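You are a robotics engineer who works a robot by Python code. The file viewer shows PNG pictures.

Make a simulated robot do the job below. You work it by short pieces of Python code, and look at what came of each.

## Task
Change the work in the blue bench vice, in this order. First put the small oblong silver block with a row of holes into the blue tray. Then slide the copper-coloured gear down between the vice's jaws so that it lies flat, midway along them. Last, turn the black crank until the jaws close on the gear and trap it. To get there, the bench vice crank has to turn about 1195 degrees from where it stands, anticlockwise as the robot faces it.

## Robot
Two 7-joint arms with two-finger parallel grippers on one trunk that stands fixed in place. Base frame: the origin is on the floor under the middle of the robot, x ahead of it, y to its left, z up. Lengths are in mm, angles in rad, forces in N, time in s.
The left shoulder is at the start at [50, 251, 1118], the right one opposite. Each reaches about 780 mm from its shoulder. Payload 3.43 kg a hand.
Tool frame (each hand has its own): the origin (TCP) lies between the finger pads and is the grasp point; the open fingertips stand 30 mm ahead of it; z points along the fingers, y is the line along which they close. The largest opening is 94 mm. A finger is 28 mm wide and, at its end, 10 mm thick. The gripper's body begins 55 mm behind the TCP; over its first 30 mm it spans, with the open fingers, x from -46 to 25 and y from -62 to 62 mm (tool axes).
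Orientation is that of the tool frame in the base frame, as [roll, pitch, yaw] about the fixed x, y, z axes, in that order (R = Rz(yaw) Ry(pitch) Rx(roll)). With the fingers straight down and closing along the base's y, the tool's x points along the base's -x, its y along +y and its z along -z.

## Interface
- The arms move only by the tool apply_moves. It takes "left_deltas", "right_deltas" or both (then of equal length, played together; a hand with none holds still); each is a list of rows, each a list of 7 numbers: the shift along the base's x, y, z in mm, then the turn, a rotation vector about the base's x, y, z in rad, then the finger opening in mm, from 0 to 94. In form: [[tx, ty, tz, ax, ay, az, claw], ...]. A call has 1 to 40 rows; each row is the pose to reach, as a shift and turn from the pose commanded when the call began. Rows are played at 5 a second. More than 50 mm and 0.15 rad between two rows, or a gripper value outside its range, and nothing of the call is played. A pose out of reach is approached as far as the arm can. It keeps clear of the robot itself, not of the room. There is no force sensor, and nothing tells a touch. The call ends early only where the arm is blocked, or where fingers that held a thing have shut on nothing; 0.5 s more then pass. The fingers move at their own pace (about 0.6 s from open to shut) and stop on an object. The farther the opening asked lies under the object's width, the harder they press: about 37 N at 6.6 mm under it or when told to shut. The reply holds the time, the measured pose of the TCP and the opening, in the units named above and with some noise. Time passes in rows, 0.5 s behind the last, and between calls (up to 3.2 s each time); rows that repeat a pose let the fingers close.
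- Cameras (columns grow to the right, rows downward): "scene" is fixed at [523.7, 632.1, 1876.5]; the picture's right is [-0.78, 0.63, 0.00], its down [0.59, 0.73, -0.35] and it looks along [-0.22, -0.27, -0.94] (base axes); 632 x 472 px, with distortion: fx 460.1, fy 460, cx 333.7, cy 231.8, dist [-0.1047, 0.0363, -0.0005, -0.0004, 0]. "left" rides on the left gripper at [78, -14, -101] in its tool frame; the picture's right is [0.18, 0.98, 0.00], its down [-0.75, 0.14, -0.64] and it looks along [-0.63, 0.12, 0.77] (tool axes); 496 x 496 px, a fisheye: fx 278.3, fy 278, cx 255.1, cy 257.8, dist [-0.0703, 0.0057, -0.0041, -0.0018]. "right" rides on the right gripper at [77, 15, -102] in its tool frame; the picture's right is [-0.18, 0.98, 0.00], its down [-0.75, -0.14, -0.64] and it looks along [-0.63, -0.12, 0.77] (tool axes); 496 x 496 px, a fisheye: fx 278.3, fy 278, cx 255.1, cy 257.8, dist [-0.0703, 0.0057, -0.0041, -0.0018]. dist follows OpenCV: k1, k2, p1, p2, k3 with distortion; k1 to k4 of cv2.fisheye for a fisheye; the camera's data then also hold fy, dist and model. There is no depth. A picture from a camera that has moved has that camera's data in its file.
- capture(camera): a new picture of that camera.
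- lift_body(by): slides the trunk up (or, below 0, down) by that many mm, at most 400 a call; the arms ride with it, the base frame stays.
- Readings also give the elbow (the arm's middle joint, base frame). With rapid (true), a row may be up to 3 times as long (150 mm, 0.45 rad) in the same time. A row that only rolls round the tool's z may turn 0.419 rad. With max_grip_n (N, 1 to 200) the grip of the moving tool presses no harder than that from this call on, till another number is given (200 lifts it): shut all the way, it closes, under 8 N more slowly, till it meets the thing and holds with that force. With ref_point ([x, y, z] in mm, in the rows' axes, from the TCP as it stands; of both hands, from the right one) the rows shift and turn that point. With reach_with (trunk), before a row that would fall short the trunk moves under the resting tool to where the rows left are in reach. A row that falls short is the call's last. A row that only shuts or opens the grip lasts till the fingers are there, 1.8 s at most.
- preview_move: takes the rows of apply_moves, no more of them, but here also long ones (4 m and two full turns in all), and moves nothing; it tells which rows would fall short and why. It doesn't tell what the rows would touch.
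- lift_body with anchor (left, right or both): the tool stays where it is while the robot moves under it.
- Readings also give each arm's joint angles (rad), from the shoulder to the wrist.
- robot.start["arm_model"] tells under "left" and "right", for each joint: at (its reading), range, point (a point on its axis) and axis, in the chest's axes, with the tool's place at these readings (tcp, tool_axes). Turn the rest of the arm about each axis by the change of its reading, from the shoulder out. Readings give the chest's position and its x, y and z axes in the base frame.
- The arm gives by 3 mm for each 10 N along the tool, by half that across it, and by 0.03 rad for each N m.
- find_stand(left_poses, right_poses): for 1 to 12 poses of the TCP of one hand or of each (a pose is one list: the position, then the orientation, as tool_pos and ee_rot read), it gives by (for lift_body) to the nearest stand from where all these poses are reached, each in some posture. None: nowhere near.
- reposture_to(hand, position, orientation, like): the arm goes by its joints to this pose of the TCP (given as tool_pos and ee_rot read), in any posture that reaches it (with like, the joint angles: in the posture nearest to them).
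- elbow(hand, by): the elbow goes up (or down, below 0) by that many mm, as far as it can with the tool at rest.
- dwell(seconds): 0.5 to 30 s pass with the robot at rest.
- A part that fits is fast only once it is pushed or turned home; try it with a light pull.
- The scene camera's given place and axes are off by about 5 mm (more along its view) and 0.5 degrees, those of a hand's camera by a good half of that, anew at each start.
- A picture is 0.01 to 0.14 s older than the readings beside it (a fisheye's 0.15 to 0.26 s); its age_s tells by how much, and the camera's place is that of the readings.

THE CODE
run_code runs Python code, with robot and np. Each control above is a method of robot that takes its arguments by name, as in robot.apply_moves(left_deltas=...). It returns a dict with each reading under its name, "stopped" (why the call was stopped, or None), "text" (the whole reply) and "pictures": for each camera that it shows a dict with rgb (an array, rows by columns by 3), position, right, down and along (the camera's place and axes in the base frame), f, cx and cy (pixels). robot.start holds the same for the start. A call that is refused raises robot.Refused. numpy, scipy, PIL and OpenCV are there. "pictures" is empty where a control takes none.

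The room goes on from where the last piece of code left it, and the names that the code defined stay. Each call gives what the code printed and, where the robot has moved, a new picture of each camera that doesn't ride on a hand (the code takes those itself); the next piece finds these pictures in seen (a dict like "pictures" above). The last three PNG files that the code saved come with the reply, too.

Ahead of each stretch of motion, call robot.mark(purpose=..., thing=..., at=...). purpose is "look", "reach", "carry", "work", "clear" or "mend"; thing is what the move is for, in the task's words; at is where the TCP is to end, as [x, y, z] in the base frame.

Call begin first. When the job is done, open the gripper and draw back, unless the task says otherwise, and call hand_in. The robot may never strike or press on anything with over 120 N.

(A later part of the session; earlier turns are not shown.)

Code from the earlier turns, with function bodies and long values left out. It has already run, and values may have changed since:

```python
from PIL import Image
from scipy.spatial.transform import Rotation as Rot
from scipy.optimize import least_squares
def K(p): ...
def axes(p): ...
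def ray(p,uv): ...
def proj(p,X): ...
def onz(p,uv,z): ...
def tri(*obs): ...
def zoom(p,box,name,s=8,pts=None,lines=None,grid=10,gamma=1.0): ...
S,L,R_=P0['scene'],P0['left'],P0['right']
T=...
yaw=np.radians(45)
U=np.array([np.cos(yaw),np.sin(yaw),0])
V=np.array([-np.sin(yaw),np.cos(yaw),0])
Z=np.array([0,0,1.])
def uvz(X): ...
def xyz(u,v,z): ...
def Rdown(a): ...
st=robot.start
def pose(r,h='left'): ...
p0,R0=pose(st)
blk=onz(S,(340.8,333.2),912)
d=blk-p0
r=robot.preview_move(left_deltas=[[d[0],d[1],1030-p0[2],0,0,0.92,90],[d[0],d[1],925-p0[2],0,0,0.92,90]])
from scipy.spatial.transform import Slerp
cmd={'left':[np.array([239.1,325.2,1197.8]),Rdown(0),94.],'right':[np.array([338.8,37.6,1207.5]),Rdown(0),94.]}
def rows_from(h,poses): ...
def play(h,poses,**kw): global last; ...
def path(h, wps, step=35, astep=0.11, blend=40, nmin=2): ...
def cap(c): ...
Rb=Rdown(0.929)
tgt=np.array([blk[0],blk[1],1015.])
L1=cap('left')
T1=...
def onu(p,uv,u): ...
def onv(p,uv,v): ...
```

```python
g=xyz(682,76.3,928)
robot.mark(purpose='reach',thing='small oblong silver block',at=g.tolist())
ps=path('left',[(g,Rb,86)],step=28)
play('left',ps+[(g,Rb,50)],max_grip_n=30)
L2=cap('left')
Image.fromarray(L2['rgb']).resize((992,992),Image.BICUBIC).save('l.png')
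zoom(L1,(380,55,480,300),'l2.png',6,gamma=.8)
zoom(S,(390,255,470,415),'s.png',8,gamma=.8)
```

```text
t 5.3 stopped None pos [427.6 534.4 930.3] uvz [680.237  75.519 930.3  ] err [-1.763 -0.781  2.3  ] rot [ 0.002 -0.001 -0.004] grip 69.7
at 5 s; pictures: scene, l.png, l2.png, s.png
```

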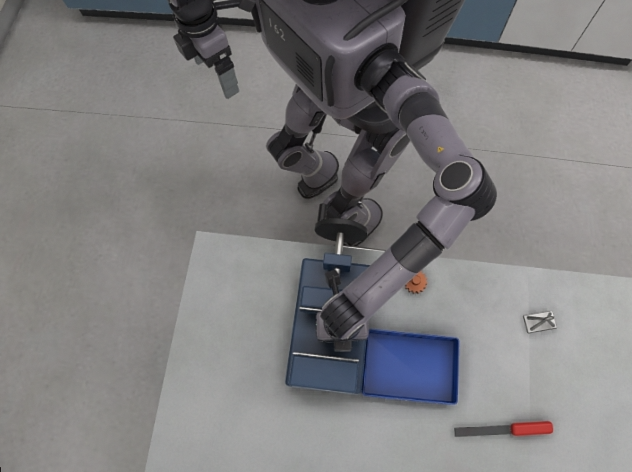

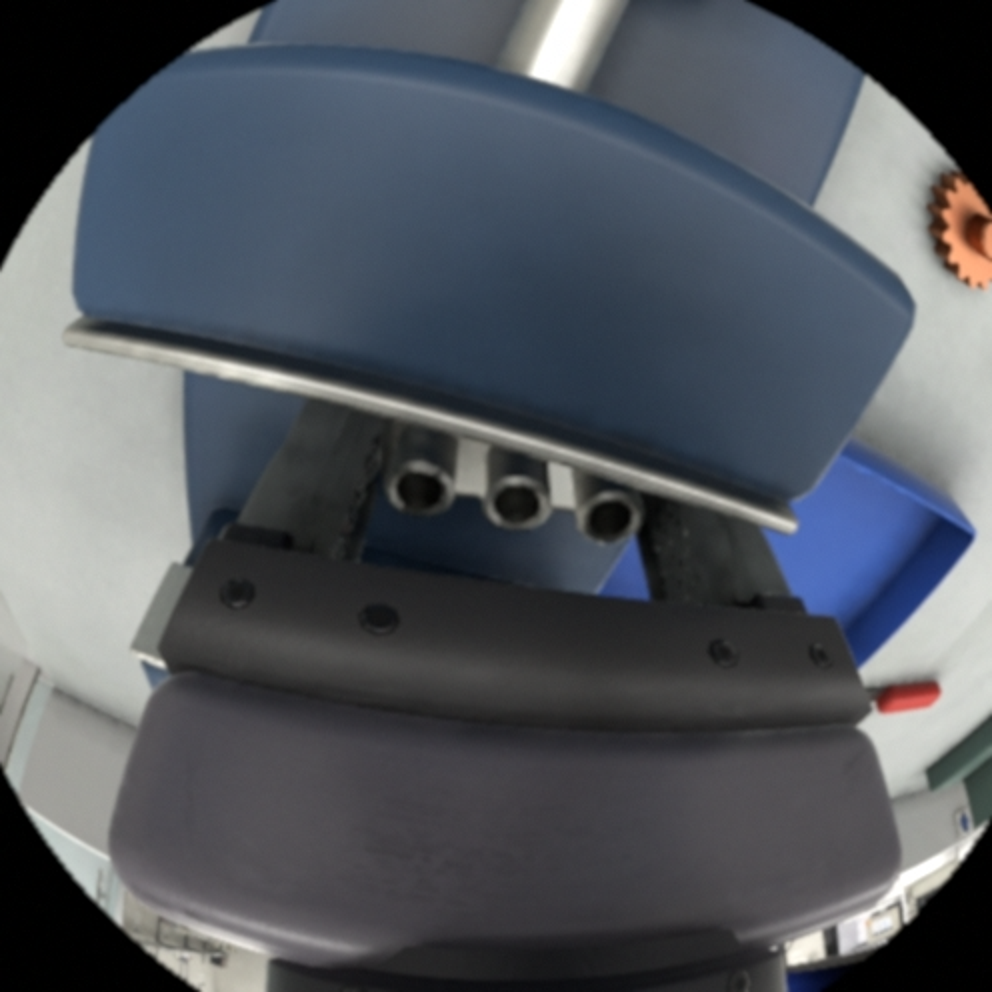

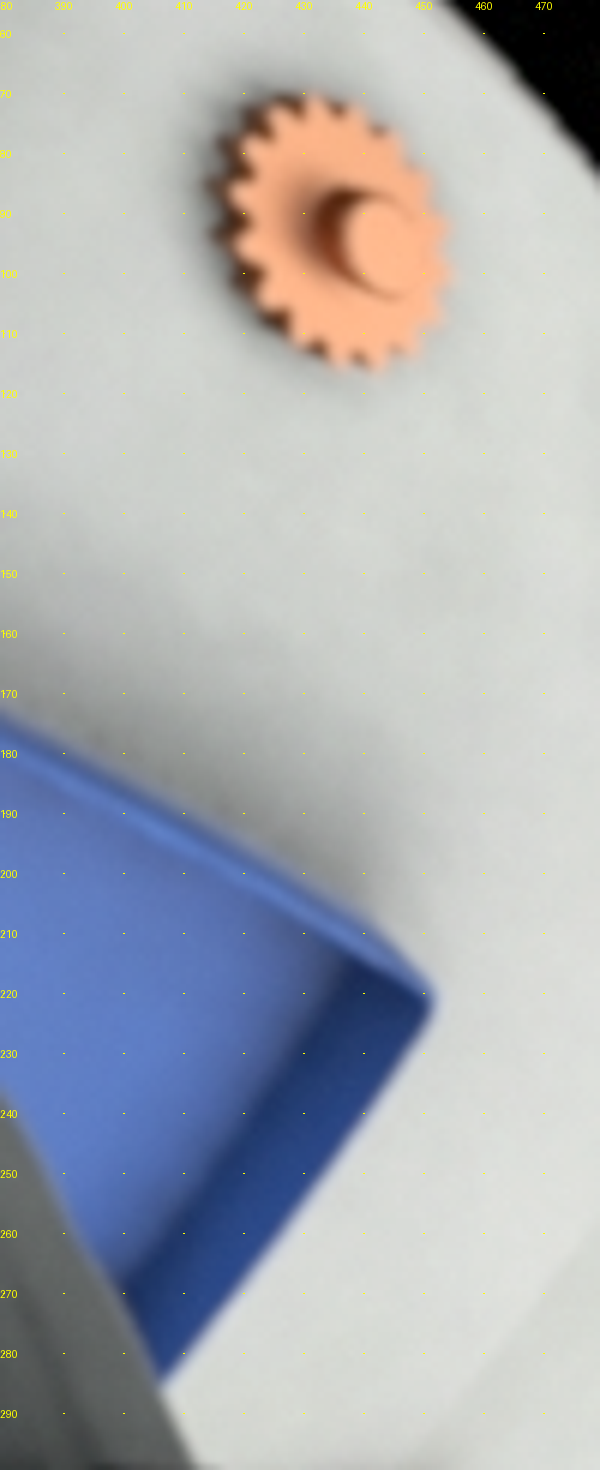

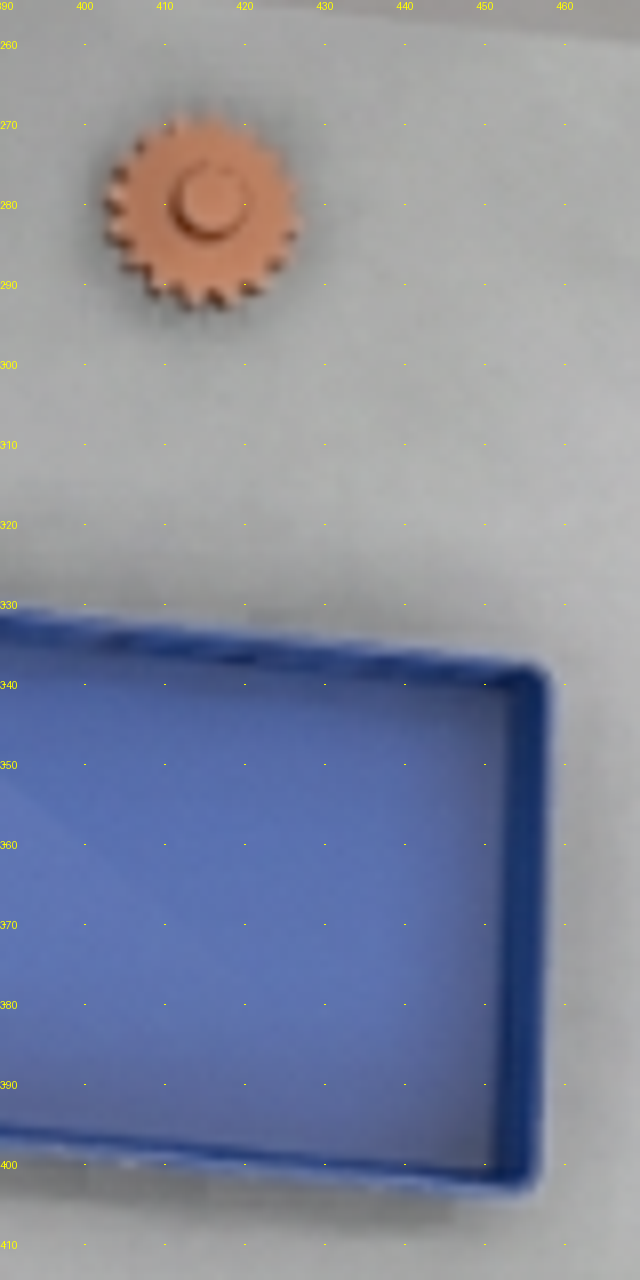

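```python
for k,v in {
'hub':[(S,(416,278.8)),(L,(385.5,137)),(L1,(443.3,94.7))],
'hubLL':[(L,(385.5,137)),(L1,(443.3,94.7))],
'gear':[(S,(415,280.5)),(L,(382.8,135.3)),(L1,(436.3,93.2))],
'gearLL':[(L,(382.8,135.3)),(L1,(436.3,93.2))],
'tray_nr':[(S,(458.5,337.5)),(L,(445,178)),(L1,(452,221)),(L2,(487,267))],
'tray_nr_bot':[(L,(438,171)),(L1,(441,208)),(L2,(474,250))],
'mp_l':[(L1,(125.5,108.5)),(L2,(32,168))],
'mp_r':[(L1,(336.5,166)),(L2,(399,262))],
'h2':[(L1,(253.3,174)),(L2,(258,250))],
'h1':[(L1,(222.5,169)),(L2,(210,243))],
'h3':[(L1,(283.8,179.5)),(L2,(304,257))],
}.items():
    X,e=tri(*v); print(k,uvz(X),e)
# tray: floor edge vs. rim edge
for q in [(437,214),(400,269)]: print(uvz(onv(L1,q,327)))
for q in [(453,345),(451.5,398)]: print(uvz(onv(S,q,328)))
for q in [(281,249),(330,262)]: print(uvz(onu(L1,q,795)))
for q in [(281,267),(335,281)]: print(uvz(onu(L1,q,798)))
```

```text
hub [534.443 234.672 867.433] [2.8, 1.2, 2.8]
hubLL [532.762 233.984 869.93 ] [1.3, 1.3]
gear [535.304 234.802 854.048] [2.5, 1.5, 2.6]
gearLL [533.826 234.351 856.235] [1.4, 1.4]
tray_nr [660.312 329.511 881.191] [1.9, 2.1, 1.9, 1.7]
tray_nr_bot [659.212 329.145 851.691] [1.9, 1.7, 0.9]
mp_l [642.618 -12.167 968.905] [0.2, 0.2]
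mp_r [643.307 115.107 966.394] [0.3, 0.3]
h2 [678.391  75.259 933.942] [0.1, 0.1]
h1 [681.003  53.63  934.364] [0.3, 0.3]
h3 [675.502  96.994 933.83 ] [0.0, 0.0]
[667.901 327.    852.288]
[767.668 327.    854.331]
[673.969 328.    843.171]
[787.646 328.    844.692]
[795.    149.492 847.957]
[795.    219.933 846.922]
[798.    148.179 878.439]
[798.    221.323 879.349]
at 5 s; pictures: none, as the robot has not moved
```

```python
for p,c in [(S,'scene'),(L,'left'),(L1,'left'),(L2,'left'),(R_,'right')]: p['cam']=c
OFF={c:np.zeros(6) for c in ['scene','left','right']}
def fix(p,off=None):
    o=OFF[p['cam']] if off is None else off
    A=axes(p); q=dict(p); q['position']=p['position']+A.T@o[:3]
    B=Rot.from_rotvec(o[3:]).as_matrix().T@A
    q['right'],q['down'],q['along']=B; return q
def cap(c):
    p=robot.capture(camera=c)['pictures'][c]; p['cam']=c; return p
OBS={k:T[k] for k in ['post_near_l','post_near_r','post_far_l','post_far_r','jaw_near_l','handle_tip','hub','jawbot','table_corner']}
OBS.update({
'gearhub':[(S,(416,278.8)),(L,(385.5,137)),(L1,(443.3,94.7))],
'gear':[(S,(415,280.5)),(L,(382.8,135.3)),(L1,(436.3,93.2))],
'tray_nr':[(S,(458.5,337.5)),(L,(445,178)),(L1,(452,221)),(L2,(487,267))],
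'tray_nr_bot':[(L,(438,171)),(L1,(441,208)),(L2,(474,250))],
'mp_l':[(S,(298.7,307.6)),(L1,(125.5,108.5)),(L2,(32,168)),(L,(303,277.5)),(R_,(484,194.5))],
'mp_r':[(S,(362.6,314.3)),(L1,(336.5,166)),(L2,(399,262))],
'fp_r':[(S,(358.3,360)),(L1,(279.5,274))],
'fp_l':[(S,(292.3,352.6)),(L,(334.5,300.3)),(L2,(66.5,326))],
'h1':[(S,(329.7,332.2)),(L1,(222.5,169)),(L2,(210,243))],
'h2':[(S,(340.5,331.8)),(L1,(253.3,174)),(L2,(258,250))],
'h3':[(S,(351,331.5)),(L1,(283.8,179.5)),(L2,(304,257))],
'screw':[(L,(261.2,194)),(R_,(431.2,128.3))],
'redtip':[(S,(552.5,427.5)),(L1,(454,313.5)),(L2,(470,346))],
})
def bundle(OBS):
    names=list(OBS); X0=np.array([tri(*OBS[n])[0] for n in names]); cams=list(OFF)
    sig={'scene':np.array([4,4,8,.007,.007,.007]),'left':np.array([2,2,3,.004,.004,.004]),'right':np.array([2,2,3,.004,.004,.004])}
    def res(x):
        off={c:x[6*i:6*i+6]*sig[c] for i,c in enumerate(cams)}; X=x[18:].reshape(-1,3); r=list(x[:18]); ch={}
        for n,Xi in zip(names,X):
            for p,uv in OBS[n]:
                if id(p) not in ch: ch[id(p)]=fix(p,off[p['cam']])
                r+=list((proj(ch[id(p)],Xi)[0]-uv)/0.6)
        return np.array(r)
    s=least_squares(res,np.r_[np.zeros(18),X0.ravel()],loss='soft_l1',f_scale=2)
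    for i,c in enumerate(cams): OFF[c]=s.x[6*i:6*i+6]*sig[c]; print(c,OFF[c][:3],np.degrees(OFF[c][3:]))
    print('rms',np.sqrt(np.mean(s.fun[18:]**2))*.6)
    out=dict(zip(names,s.x[18:].reshape(-1,3)))
    for n in names: print(n,uvz(out[n]))
    return out
B=bundle(OBS)
```

```text
scene [-0.154 -1.545  3.208] [-0.021 -0.08  -0.288]
left [-0.527  2.267  2.313] [-0.047 -0.098  0.187]
right [ 0.769 -1.58  -0.996] [ 0.248  0.09  -0.048]
rms 1.0546908197743314
post_near_l [520.549  22.806 945.146]
post_near_r [520.144  80.233 946.173]
post_far_l [542.777  22.449 946.858]
post_far_r [543.055  80.238 945.829]
jaw_near_l [601.445 -10.238 962.229]
handle_tip [399.699   4.853 922.384]
hub [441.825  50.519 925.358]
jawbot [598.889  -9.678 906.683]
table_corner [ 471.263 -293.87   849.134]
gearhub [536.553 232.085 871.523]
gear [537.489 232.224 858.195]
tray_nr [661.896 325.635 884.076]
tray_nr_bot [662.487 325.644 853.977]
mp_l [646.023 -12.485 967.61 ]
mp_r [646.657 115.622 966.188]
fp_r [736.332 113.754 967.719]
fp_l [735.29 -12.33 967.39]
h1 [684.332  54.106 934.036]
h2 [681.478  75.605 934.094]
h3 [678.575  97.118 934.21 ]
screw [516.508  -8.817 875.565]
redtip [822.45  540.838 864.555]
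at 5 s; pictures: none, as the robot has not moved
```

```python
Rv=Rdown(yaw)
t=xyz(726,236,885.5)
robot.mark(purpose='carry',thing='small oblong silver block',at=t.tolist())
ps=path('left',[(xyz(687,78,985),Rb,50),(xyz(692,165,1000),Rb,50),(xyz(722,234,975),Rv,50),(t,Rv,50)],step=32,blend=25)
for p,R,g in ps: print(uvz(p))
print(robot.preview_move(left_deltas=rows_from('left',ps))['text'])
play('left',ps)
L3=cap('left')
Image.fromarray(L3['rgb']).resize((992,992),Image.BICUBIC).save('l.png')
```

```text
[682.907  76.608 938.336]
[684.748  77.234 959.322]
[687.196  87.424 982.632]
[689.099 114.527 991.298]
[691.    145.434 996.45 ]
[697.051 174.875 995.349]
[708.297 202.483 986.419]
[718.735 226.137 973.5  ]
[723.192 234.596 948.335]
[724.596 235.298 916.917]
[725.537 235.768 895.868]
[726.  236.  885.5]
every row is in reach
t 8.3 stopped None pos [346.8 680.4 884.7] uvz [726.34  235.891 884.7  ] err [ 0.34  -0.109 -0.8  ] rot [-0.001  0.003  0.001] grip 69.7
at 8 s; pictures: scene, l.png
```

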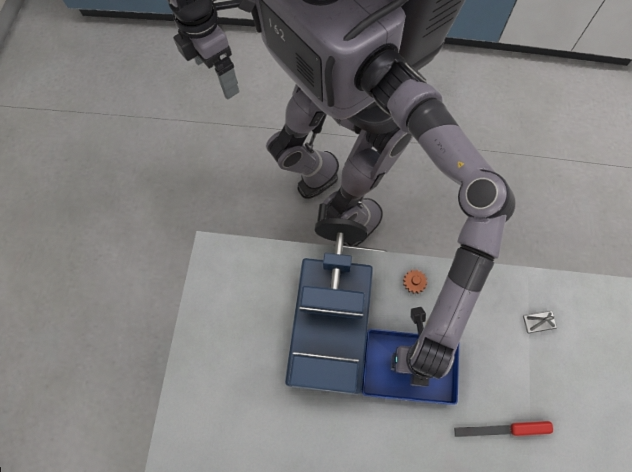

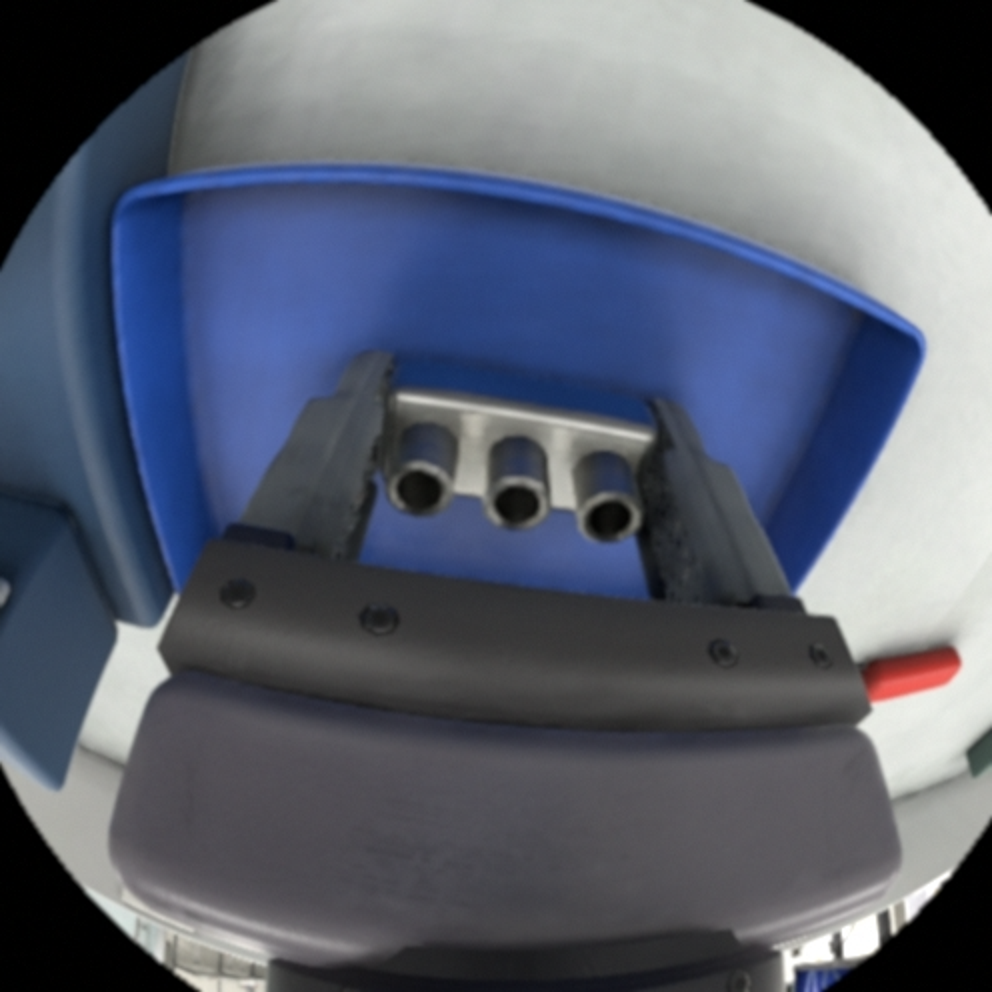

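```python
F=fix(L3)
for z in (850,854,858):
    print(z,[uvz(onz(F,q,z))[1].round(1) for q in [(91.5,110),(94,190),(105,262),(429,160),(410,210),(381,265)]])
for z in (880,884,888):
    print(z,[uvz(onz(F,q,z))[1].round(1) for q in [(60,115),(65,190),(80,255),(457,178),(432,235),(400,290)]])
print(uvz(tri((F,(462,171)),(fix(L1),(452,221)),(fix(L),(445,178)))[0]))
zoom(L3,(40,70,140,320),'l.png',4);zoom(L3,(360,130,480,320),'l2.png',5)
```

```text
850 [np.float64(135.8), np.float64(135.6), np.float64(135.1), np.float64(331.0), np.float64(332.8), np.float64(332.5)]
854 [np.float64(138.3), np.float64(138.1), np.float64(137.6), np.float64(327.8), np.float64(329.6), np.float64(329.2)]
858 [np.float64(140.8), np.float64(140.7), np.float64(140.2), np.float64(324.6), np.float64(326.3), np.float64(326.0)]
880 [np.float64(135.0), np.float64(134.9), np.float64(136.2), np.float64(330.4), np.float64(332.2), np.float64(333.5)]
884 [np.float64(138.2), np.float64(138.2), np.float64(139.4), np.float64(326.3), np.float64(328.0), np.float64(329.3)]
888 [np.float64(141.5), np.float64(141.4), np.float64(142.6), np.float64(322.2), np.float64(323.8), np.float64(325.0)]
[661.055 322.327 888.133]
at 8 s; pictures: l.png, l2.png
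```

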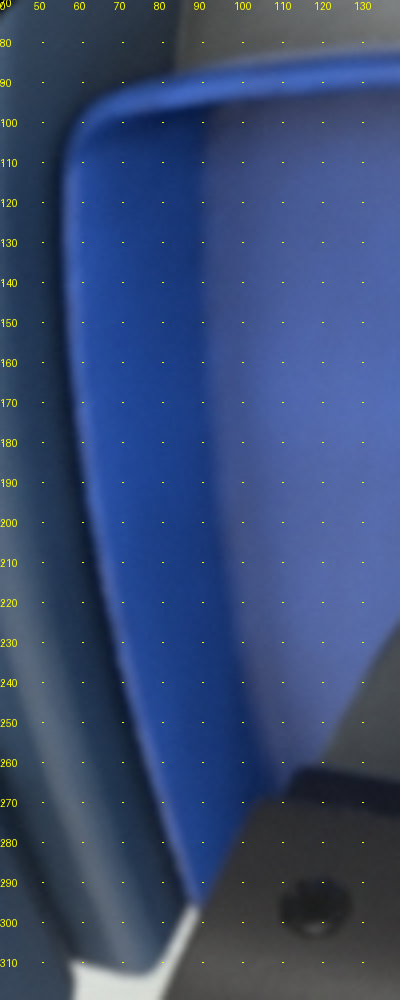

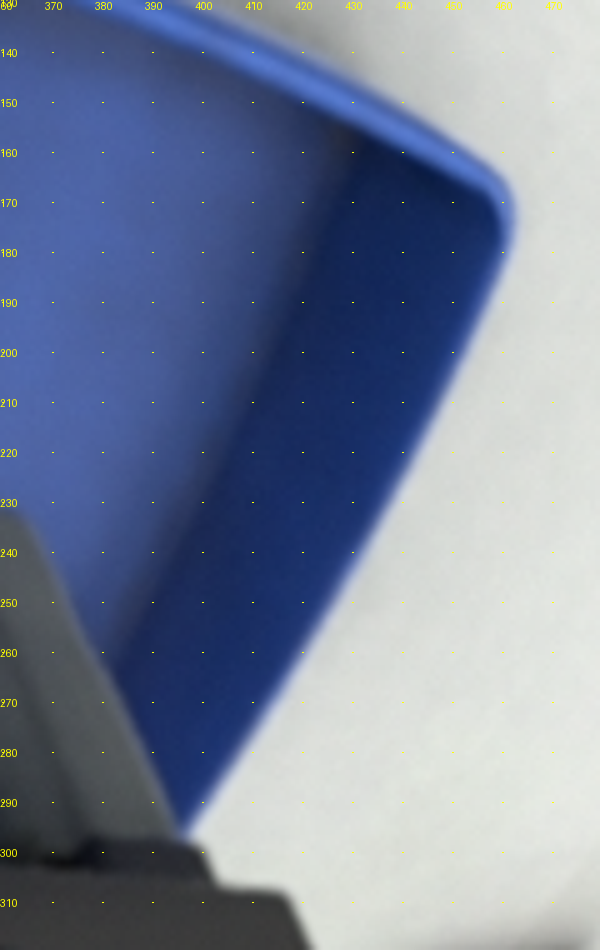

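```python
robot.mark(purpose='clear',thing='small oblong silver block',at=xyz(722,236,950).tolist())
play('left',[(t,Rv,88)])
robot.mark(purpose='reach',thing='copper-coloured gear',at=xyz(537,232,891).tolist())
ps=path('left',[(xyz(724,236,955),Rv,88),(xyz(600,233,965),Rv,60),(xyz(537,232,935),Rv,44)],step=35,blend=25)
play('left',ps)
L4=cap('left')
zoom(L4,(180,120,340,280),'l.png',6,gamma=1)
Image.fromarray(L4['rgb']).resize((992,992),Image.BICUBIC).save('l2.png')
```

```text
t 9.0 stopped None pos [347.1 680.5 885. ] uvz [726.623 235.749 885.   ] err [ 0.623 -0.251 -0.5  ] rot [-0.001  0.003  0.   ] grip 87.7
t 11.7 stopped None pos [215.9 542.4 933.3] uvz [536.199 230.87  933.3  ] err [-0.801 -1.13  -1.7  ] rot [ 0.003 -0.002  0.002] grip 44.1
at 12 s; pictures: scene, l.png, l2.png
```

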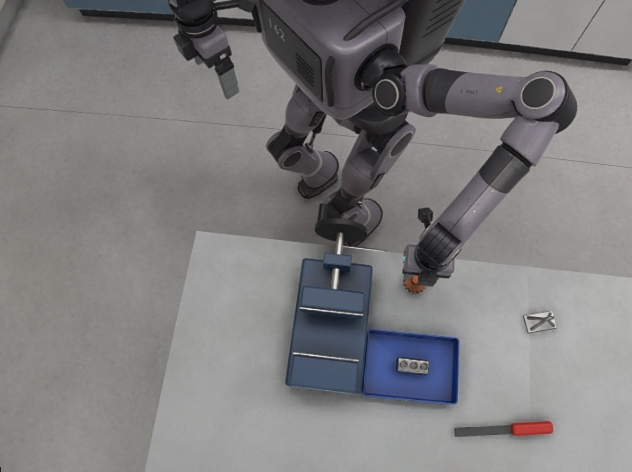

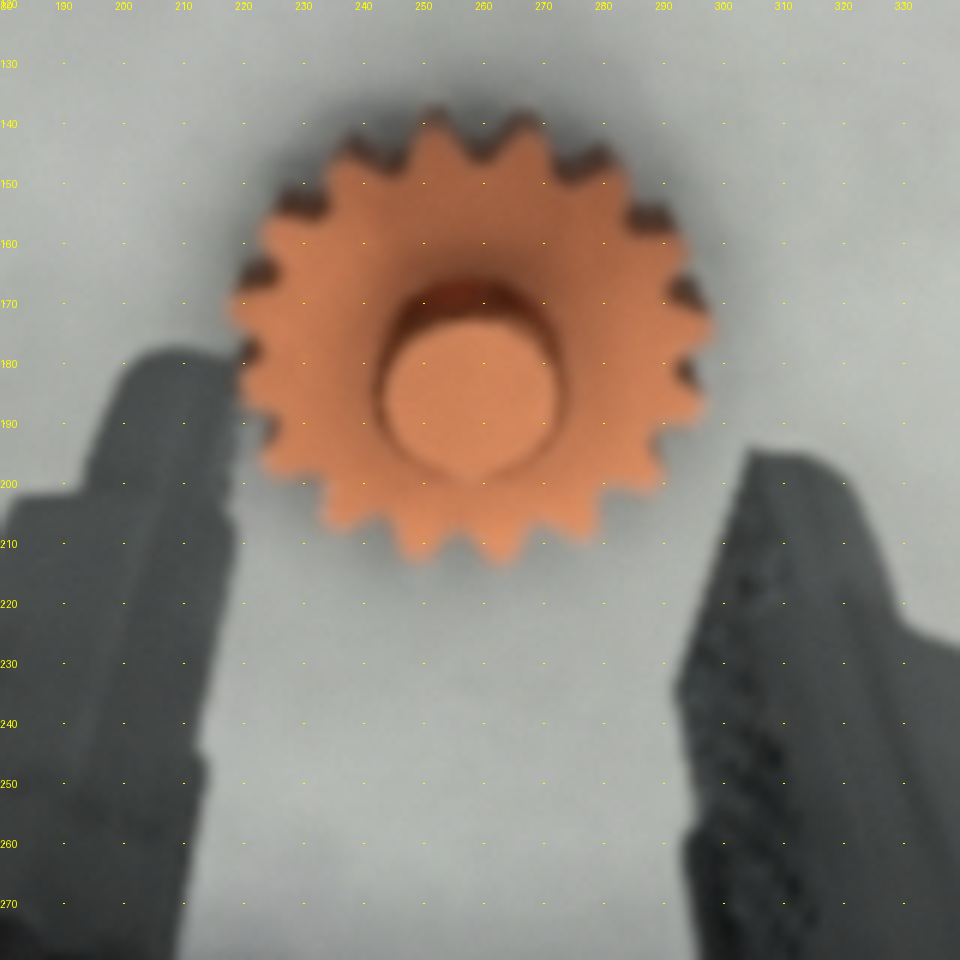

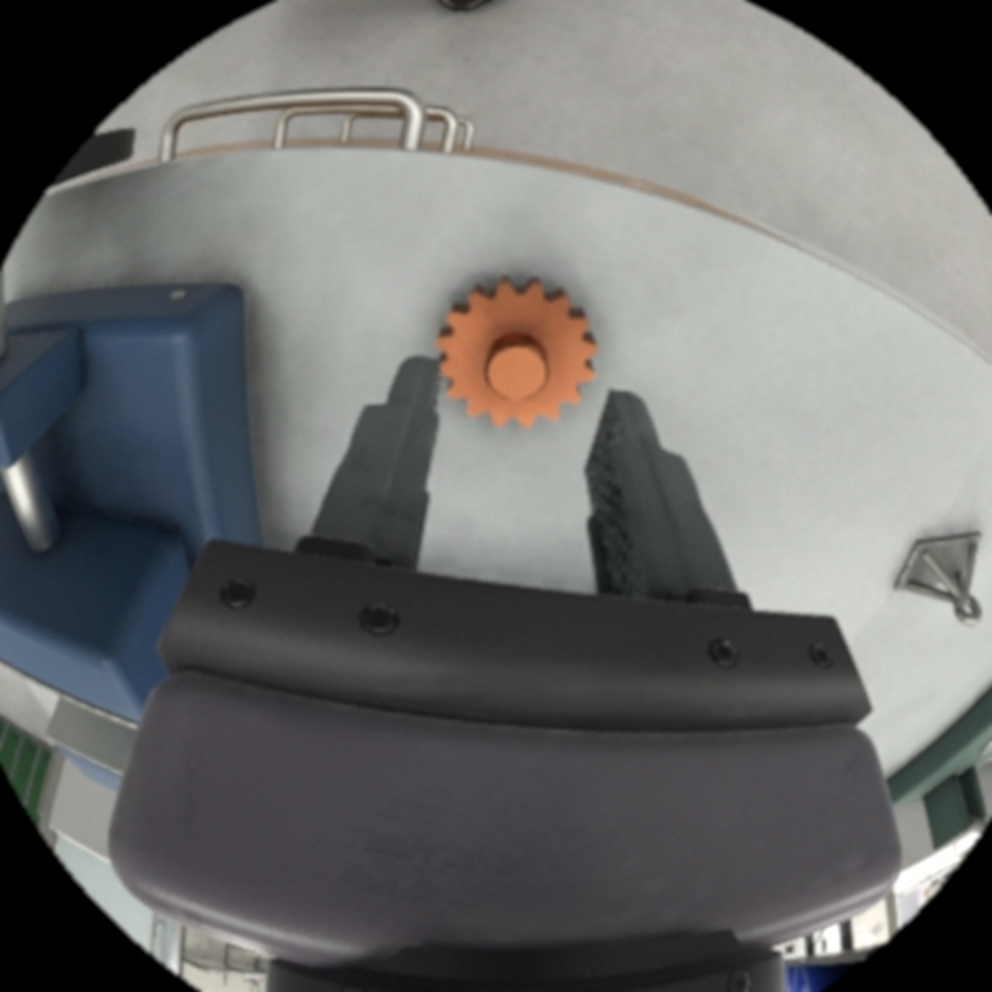

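```python
OBS['gearhub'].append((L4,(258,186)))
OBS['gear'].append((L4,(258,177.3)))
OBS['tray_nr'].append((L3,(462,171)))
B=bundle(OBS)
F=fix(L4)
pts=np.array([uvz(onz(F,q,B['gear'][2]))[:2] for q in [(217.5,170.5),(298.3,174),(251.5,140),(263,214.3),(249,213.5),(267,141),(223,197),(289.5,200)]])
s=least_squares(lambda x:np.linalg.norm(pts-x[:2],axis=1)-x[2],[537,232,26]);print(s.x)
print(uvz(onz(F,(243.5,185),872)),uvz(onz(F,(272.5,186),872)))
```

```text
scene [-1.827 -1.756  0.634] [-0.032 -0.015 -0.209]
left [-2.165  2.173  2.682] [-0.042  0.022  0.323]
right [ 0.247 -1.38  -1.007] [ 0.219  0.04  -0.044]
rms 1.0582178843040368
post_near_l [520.514  22.125 944.633]
post_near_r [520.19   79.633 945.631]
post_far_l [542.797  21.733 946.318]
post_far_r [543.169  79.617 945.241]
jaw_near_l [601.561 -11.092 961.634]
handle_tip [399.491   4.325 921.959]
hub [441.749  49.959 924.799]
jawbot [599.124 -10.388 905.936]
table_corner [ 470.883 -294.964  849.054]
gearhub [537.258 232.888 870.571]
gear [537.535 233.252 856.146]
tray_nr [661.981 325.75  884.475]
tray_nr_bot [663.228 325.599 853.777]
mp_l [646.395 -13.452 967.375]
mp_r [647.411 114.619 965.713]
fp_r [737.17  112.793 967.058]
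fp_l [735.813 -13.658 966.752]
h1 [684.821  52.934 933.706]
h2 [682.084  74.459 933.666]
h3 [679.277  96.049 933.705]
screw [516.71   -9.424 874.597]
redtip [823.778 541.089 864.844]
[538.802 233.454  29.049]
[537.802 223.804 872.   ] [535.16  242.331 872.   ]
at 12 s; pictures: none, as the robot has not moved
```

```python
g=xyz(538,233.3,890)
robot.mark(purpose='reach',thing='copper-coloured gear',at=g.tolist())
ps=path('left',[(g,Rv,38)],step=25)
play('left',ps+[(g,Rv,0)],max_grip_n=30)
L5=cap('left')
Image.fromarray(L5['rgb']).resize((992,992),Image.BICUBIC).save('l.png')
```

```text
t 14.2 stopped None pos [215.4 545.  892.2] uvz [537.684 233.062 892.2  ] err [-0.316 -0.238  2.2  ] rot [-0.001 -0.001  0.002] grip 20.1
at 14 s; pictures: scene, l.png
```

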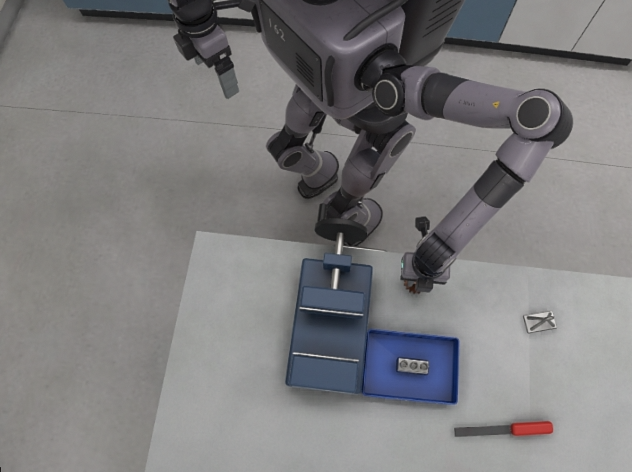

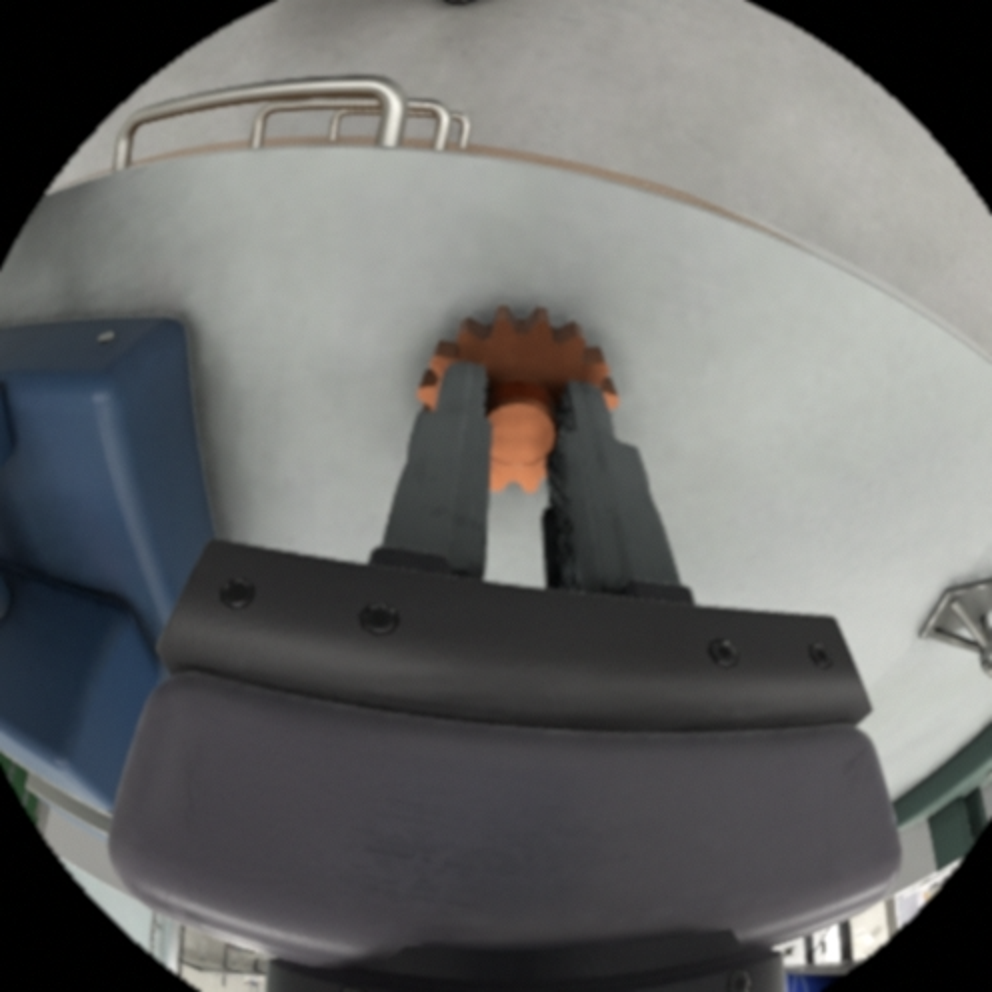

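```python
robot.mark(purpose='carry',thing='copper-coloured gear',at=xyz(700,50.5,941).tolist())
ps=path('left',[(xyz(540,232,950),Rv,0),(xyz(585,190,1045),Rv,0),(xyz(675,75,1048),Rv,0),(xyz(698,51,1025),Rv,0)],step=35,blend=30)
for p,R,g in ps: print(uvz(p))
play('left',ps)
L6=cap('left')
Image.fromarray(L6['rgb']).resize((992,992),Image.BICUBIC).save('l2.png')
zoom(L6,(120,60,420,320),'l.png',4,gamma=.8,grid=20)
```

```text
[538.359 233.066 900.783]
[539.135 232.548 922.657]
[544.103 228.119 953.63 ]
[555.13  217.878 981.942]
[ 568.131  205.745 1009.387]
[ 581.952  192.047 1033.757]
[ 599.28   171.675 1045.001]
[ 619.305  146.166 1046.143]
[ 639.455  120.418 1046.815]
[ 659.59    94.735 1047.289]
[ 679.181   71.285 1040.962]
[ 691.86    57.407 1031.14 ]
[ 698.   51. 1025.]
t 17.3 stopped None pos [ 457.9  528.9 1024.2] uvz [ 697.773   50.205 1024.2  ] err [-0.227 -0.795 -0.8  ] rot [-0.003  0.001  0.   ] grip 20.0
at 17 s; pictures: scene, l2.png, l.png
```

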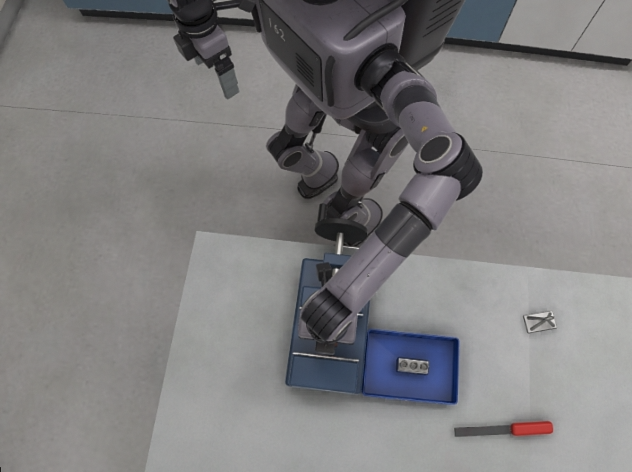

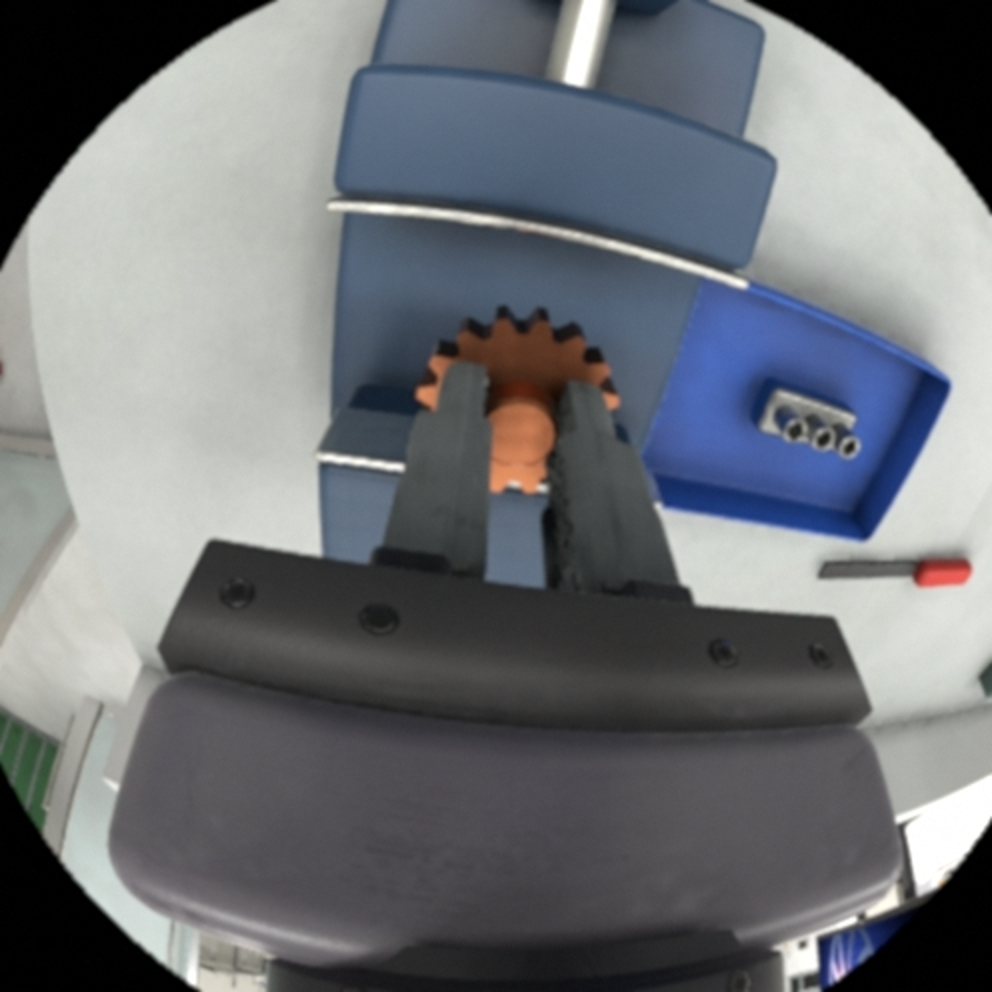

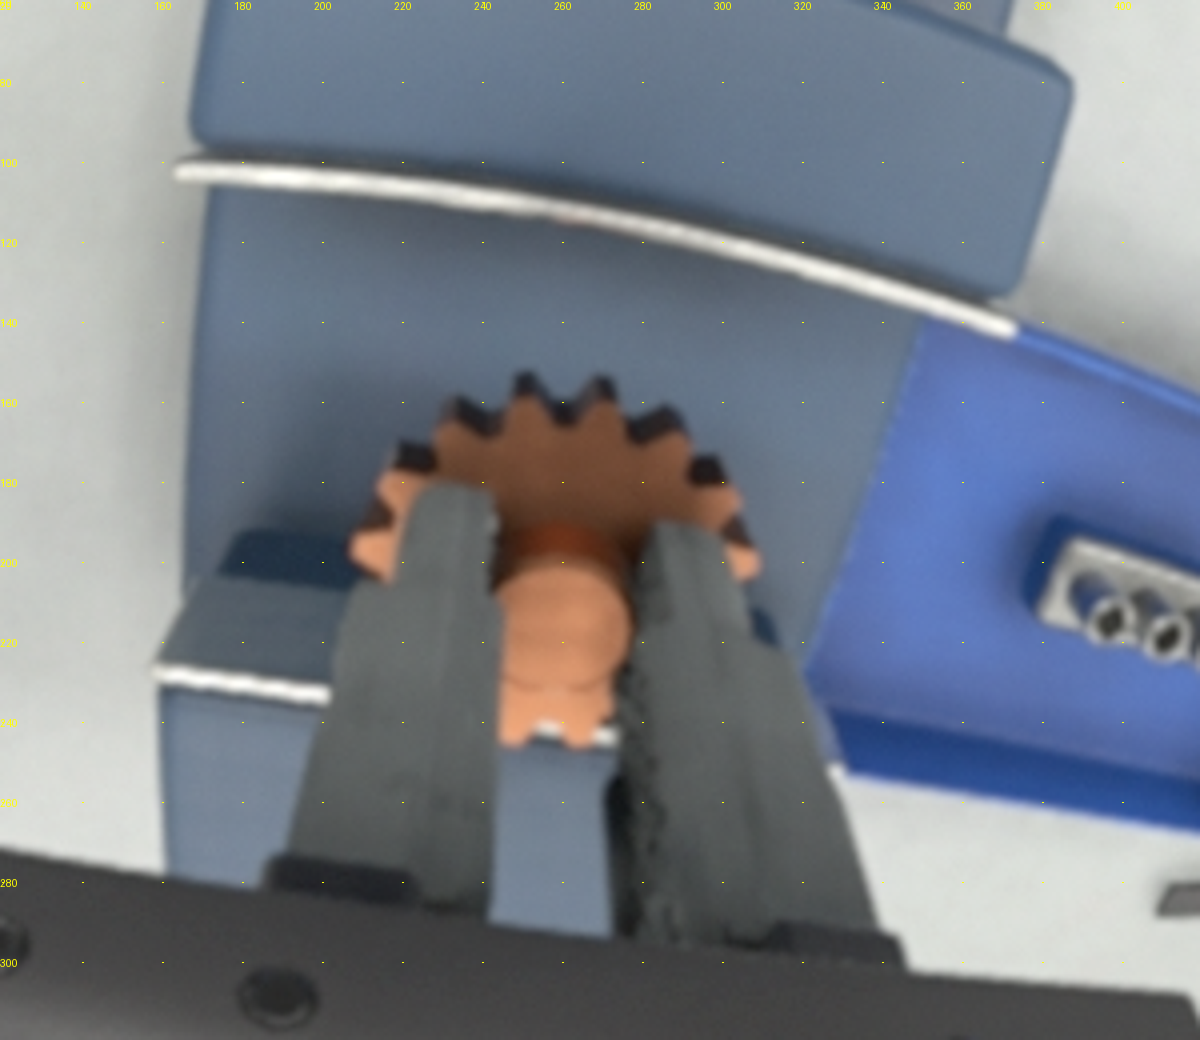

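```python
OBS['mp_l'].append((L6,(163.3,102)));OBS['mp_r'].append((L6,(373.5,142)));OBS['fp_l'].append((L6,(158,227.3)));OBS['fp_r'].append((L6,(330.5,252.5)))
OBS['gearhub'].append((L5,(259.3,216.5)));OBS['tray_nr'].append((L6,(475,190.5)))
B=bundle(OBS)
F=fix(L6)
for z in (978,982,986,992):
    pts=np.array([uvz(onz(F,q,z))[:2] for q in [(207,196),(309.5,201.5),(251,158.5),(270,159.5),(248,246),(264.5,246.5),(214,180),(303.5,183)]])
    s=least_squares(lambda x:np.linalg.norm(pts-x[:2],axis=1)-x[2],[700,50,26]);print(z,s.x)
print([uvz(onz(F,q,967)) for q in [(180,227.5),(180,233),(260,115),(260,110)]])
```

```text
scene [-1.717 -1.575  0.279] [-0.057 -0.036 -0.25 ]
left [-2.653  2.48   3.39 ] [-0.024  0.098  0.356]
right [ 0.362 -1.27  -0.675] [ 0.199  0.046 -0.042]
rms 1.0160662101751565
post_near_l [521.043  21.916 944.273]
post_near_r [520.7    79.431 945.296]
post_far_l [543.338  21.531 945.95 ]
post_far_r [543.708  79.413 944.888]
jaw_near_l [602.144 -11.288 961.251]
handle_tip [399.995   4.087 921.565]
hub [442.204  49.725 924.532]
jawbot [599.686 -10.567 905.588]
table_corner [ 471.629 -295.445  848.335]
gearhub [537.87  233.11  870.589]
gear [538.054 233.151 856.154]
tray_nr [662.59  325.613 884.153]
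tray_nr_bot [663.764 325.613 853.746]
mp_l [647.16  -13.346 967.037]
mp_r [648.202 114.71  965.26 ]
fp_r [737.213 113.208 966.974]
fp_l [736.819 -13.661 966.155]
h1 [685.453  52.866 933.441]
h2 [682.746  74.379 933.372]
h3 [679.962  95.975 933.389]
screw [517.291  -9.6   874.161]
redtip [824.219 541.246 864.943]
978 [702.977  52.041  30.859]
982 [700.803  51.577  30.013]
986 [698.629  51.114  29.167]
992 [695.369  50.418  27.897]
[array([734.165,   3.157, 967.   ]), array([738.864,   3.27 , 967.   ]), array([649.532,  43.282, 967.   ]), array([646.509,  42.711, 967.   ])]
at 17 s; pictures: none, as the robot has not moved
```

```python
t=xyz(700,50.3,939.5)
robot.mark(purpose='carry',thing='copper-coloured gear',at=t.tolist())
play('left',path('left',[(t,Rv,0)],step=22))
L7=cap('left')
Image.fromarray(L7['rgb']).resize((992,992),Image.BICUBIC).save('l2.png')
print(last['text'])
```

```text
t 18.8 stopped None pos [459.6 531.8 942.1] uvz [701.026  51.053 942.1  ] err [1.026 0.753 2.6  ] rot [-0.003  0.001  0.   ] grip 20.0
clock: 18.8
left_tool_pos: [459.6, 531.8, 942.1]
left_ee_rot: [-3.14, -0.003, -2.356]
left_grip_width: 20.0
left_joint angles: [-0.785, 2.232, 0.223, 1.258, -0.871, 1.155, -2.48]
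left_elbow: [195.8, 480.8, 1237.4]
right_tool_pos: [338.8, 37.1, 1207.8]
right_ee_rot: [3.139, 0.0, -3.141]
right_grip_width: 94.1
right_joint angles: [2.122, -0.03, -1.271, 1.274, -1.084, 1.96, -1.653]
right_elbow: [300.0, -222.7, 1281.2]
left joints allow a turn about the tool's z of: [0.524, -5.76]
trunk travel left (down, up): [-334.0, 98.0]
chest position: [-1.1, 0.1, 1118.2]
chest axes: [[1.0, 0.0, 0.0004], [0.0, 1.0, 0.0002], [-0.0004, -0.0002, 1.0]]
at 19 s; pictures: scene, l2.png
```

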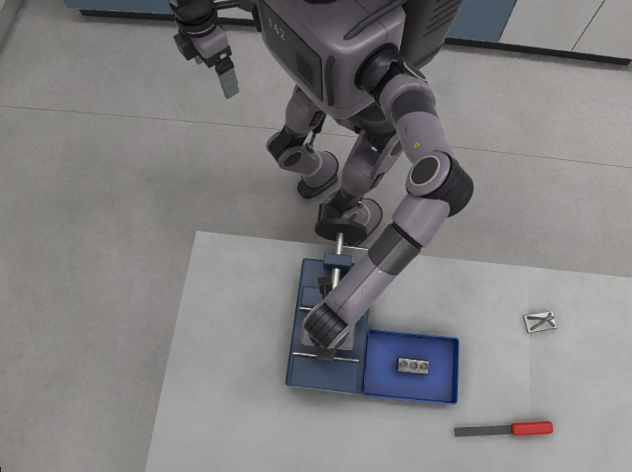

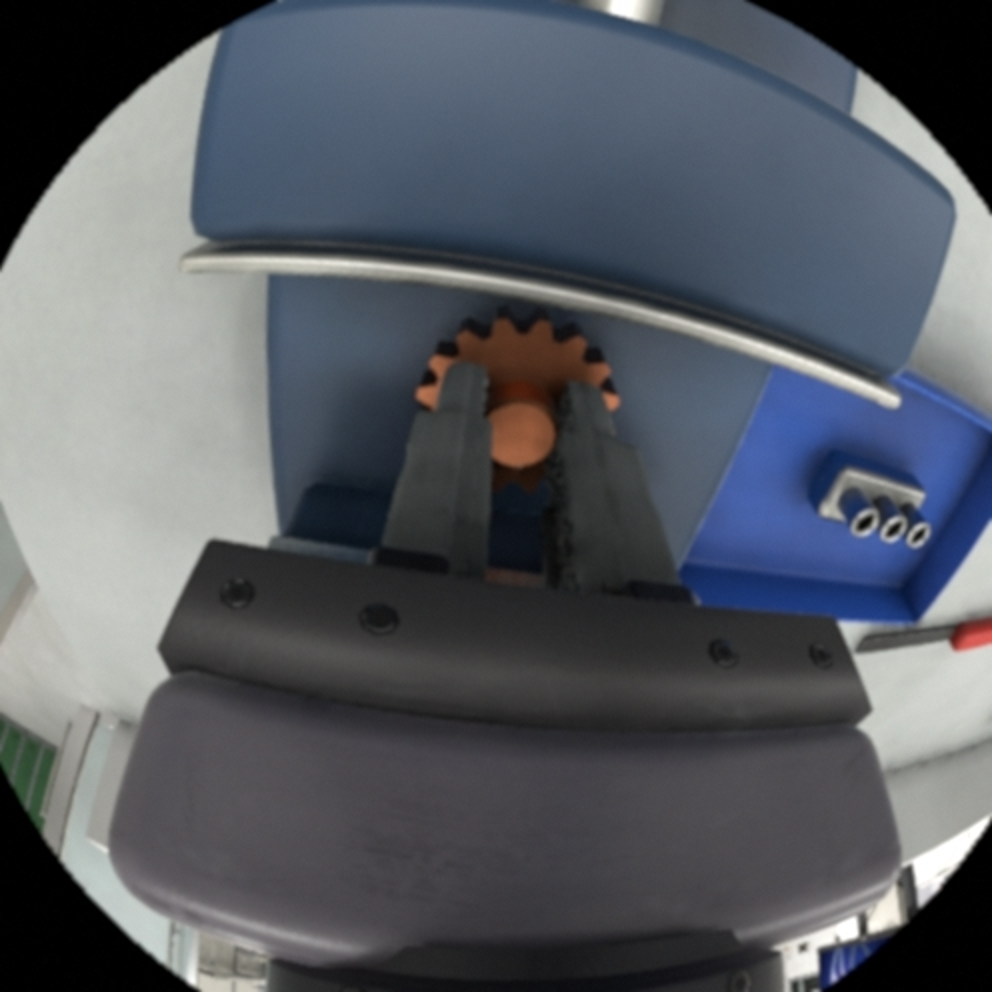

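```python
def circ(u,v,z,r,n=60):
    a=np.linspace(0,2*np.pi,n); return np.array([xyz(u,v+r*np.cos(t),z+r*np.sin(t)) for t in a])
def dist_circ(p,q,c):
    C=proj(p,circ(*c,n=720)); q=np.array(q,float); m=C.mean(0); out=[]
    for x in q:
        d=np.linalg.norm(C-x,axis=1); i=d.argmin(); t=C[(i+2)%719]-C[(i-2)%719]; n=np.array([t[1],-t[0]]); n/=np.linalg.norm(n)
        out.append(n@(x-C[i]))
    return out
FS,FL,FR=fix(S),fix(L),fix(R_)
front={'S':[(322,219.3),(330,217.6),(340,217.5),(350,219.5),(360,224)],'L':[(240,171),(250,158),(262,147),(280,137),(292,133),(302,132.7),(307,137),(237.7,177)],'R':[(419,97),(423,86),(430,78.5),(440,73),(450,71.3),(460,73.5),(466,79),(421,105)]}
back={'S':[(314.5,229),(318,234),(326,238),(335,240.3),(330,222.6),(340,223),(350,225.3),(360,229.5),(366.5,235)],'L':[(311,144),(308,153),(301,162),(280,177),(265,184),(250,186.7)],'R':[(470.7,89),(468,98),(463,105),(450,112.5),(440,114.3),(432,113.3)]}
PP={'S':FS,'L':FL,'R':FR}
def res(x):
    r=[]
    for k in PP:
        r+=dist_circ(PP[k],front[k],(x[0],x[2],x[3],x[4]))+dist_circ(PP[k],back[k],(x[1],x[2],x[3],x[4]))
    return r
s=least_squares(res,[452,466,50,922,56],diff_step=1e-4);print(s.x,np.std(s.fun)); W=s.x
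hv,hz=4.1,921.5
lines=[circ(W[0],W[2],W[3],W[4]),circ(W[1],W[2],W[3],W[4]),circ(400,hv,hz,7.5),circ(W[0],hv,hz,7.5),circ(442,W[2],W[3],11),circ(520,W[2],W[3],7),circ(601,W[2],W[3],7)]
zoom(FS,(300,190,385,275),'s.png',11,lines=lines,gamma=.55)
zoom(FL,(205,120,335,240),'l.png',8,lines=lines,gamma=.55)
zoom(FR,(395,60,496,160),'r.png',10,lines=lines,gamma=.55)
print(uvz(tri((FL,(257.5,133)),(FR,(395.5,81)),(fix(L4),(84,61)),(fix(L5),(62,63)))[0]))
```

```text
[451.832 464.653  50.971 921.031  57.442] 0.4822179607708778
[446.646  32.928 770.211]
at 19 s; pictures: s.png, l.png, r.png
```

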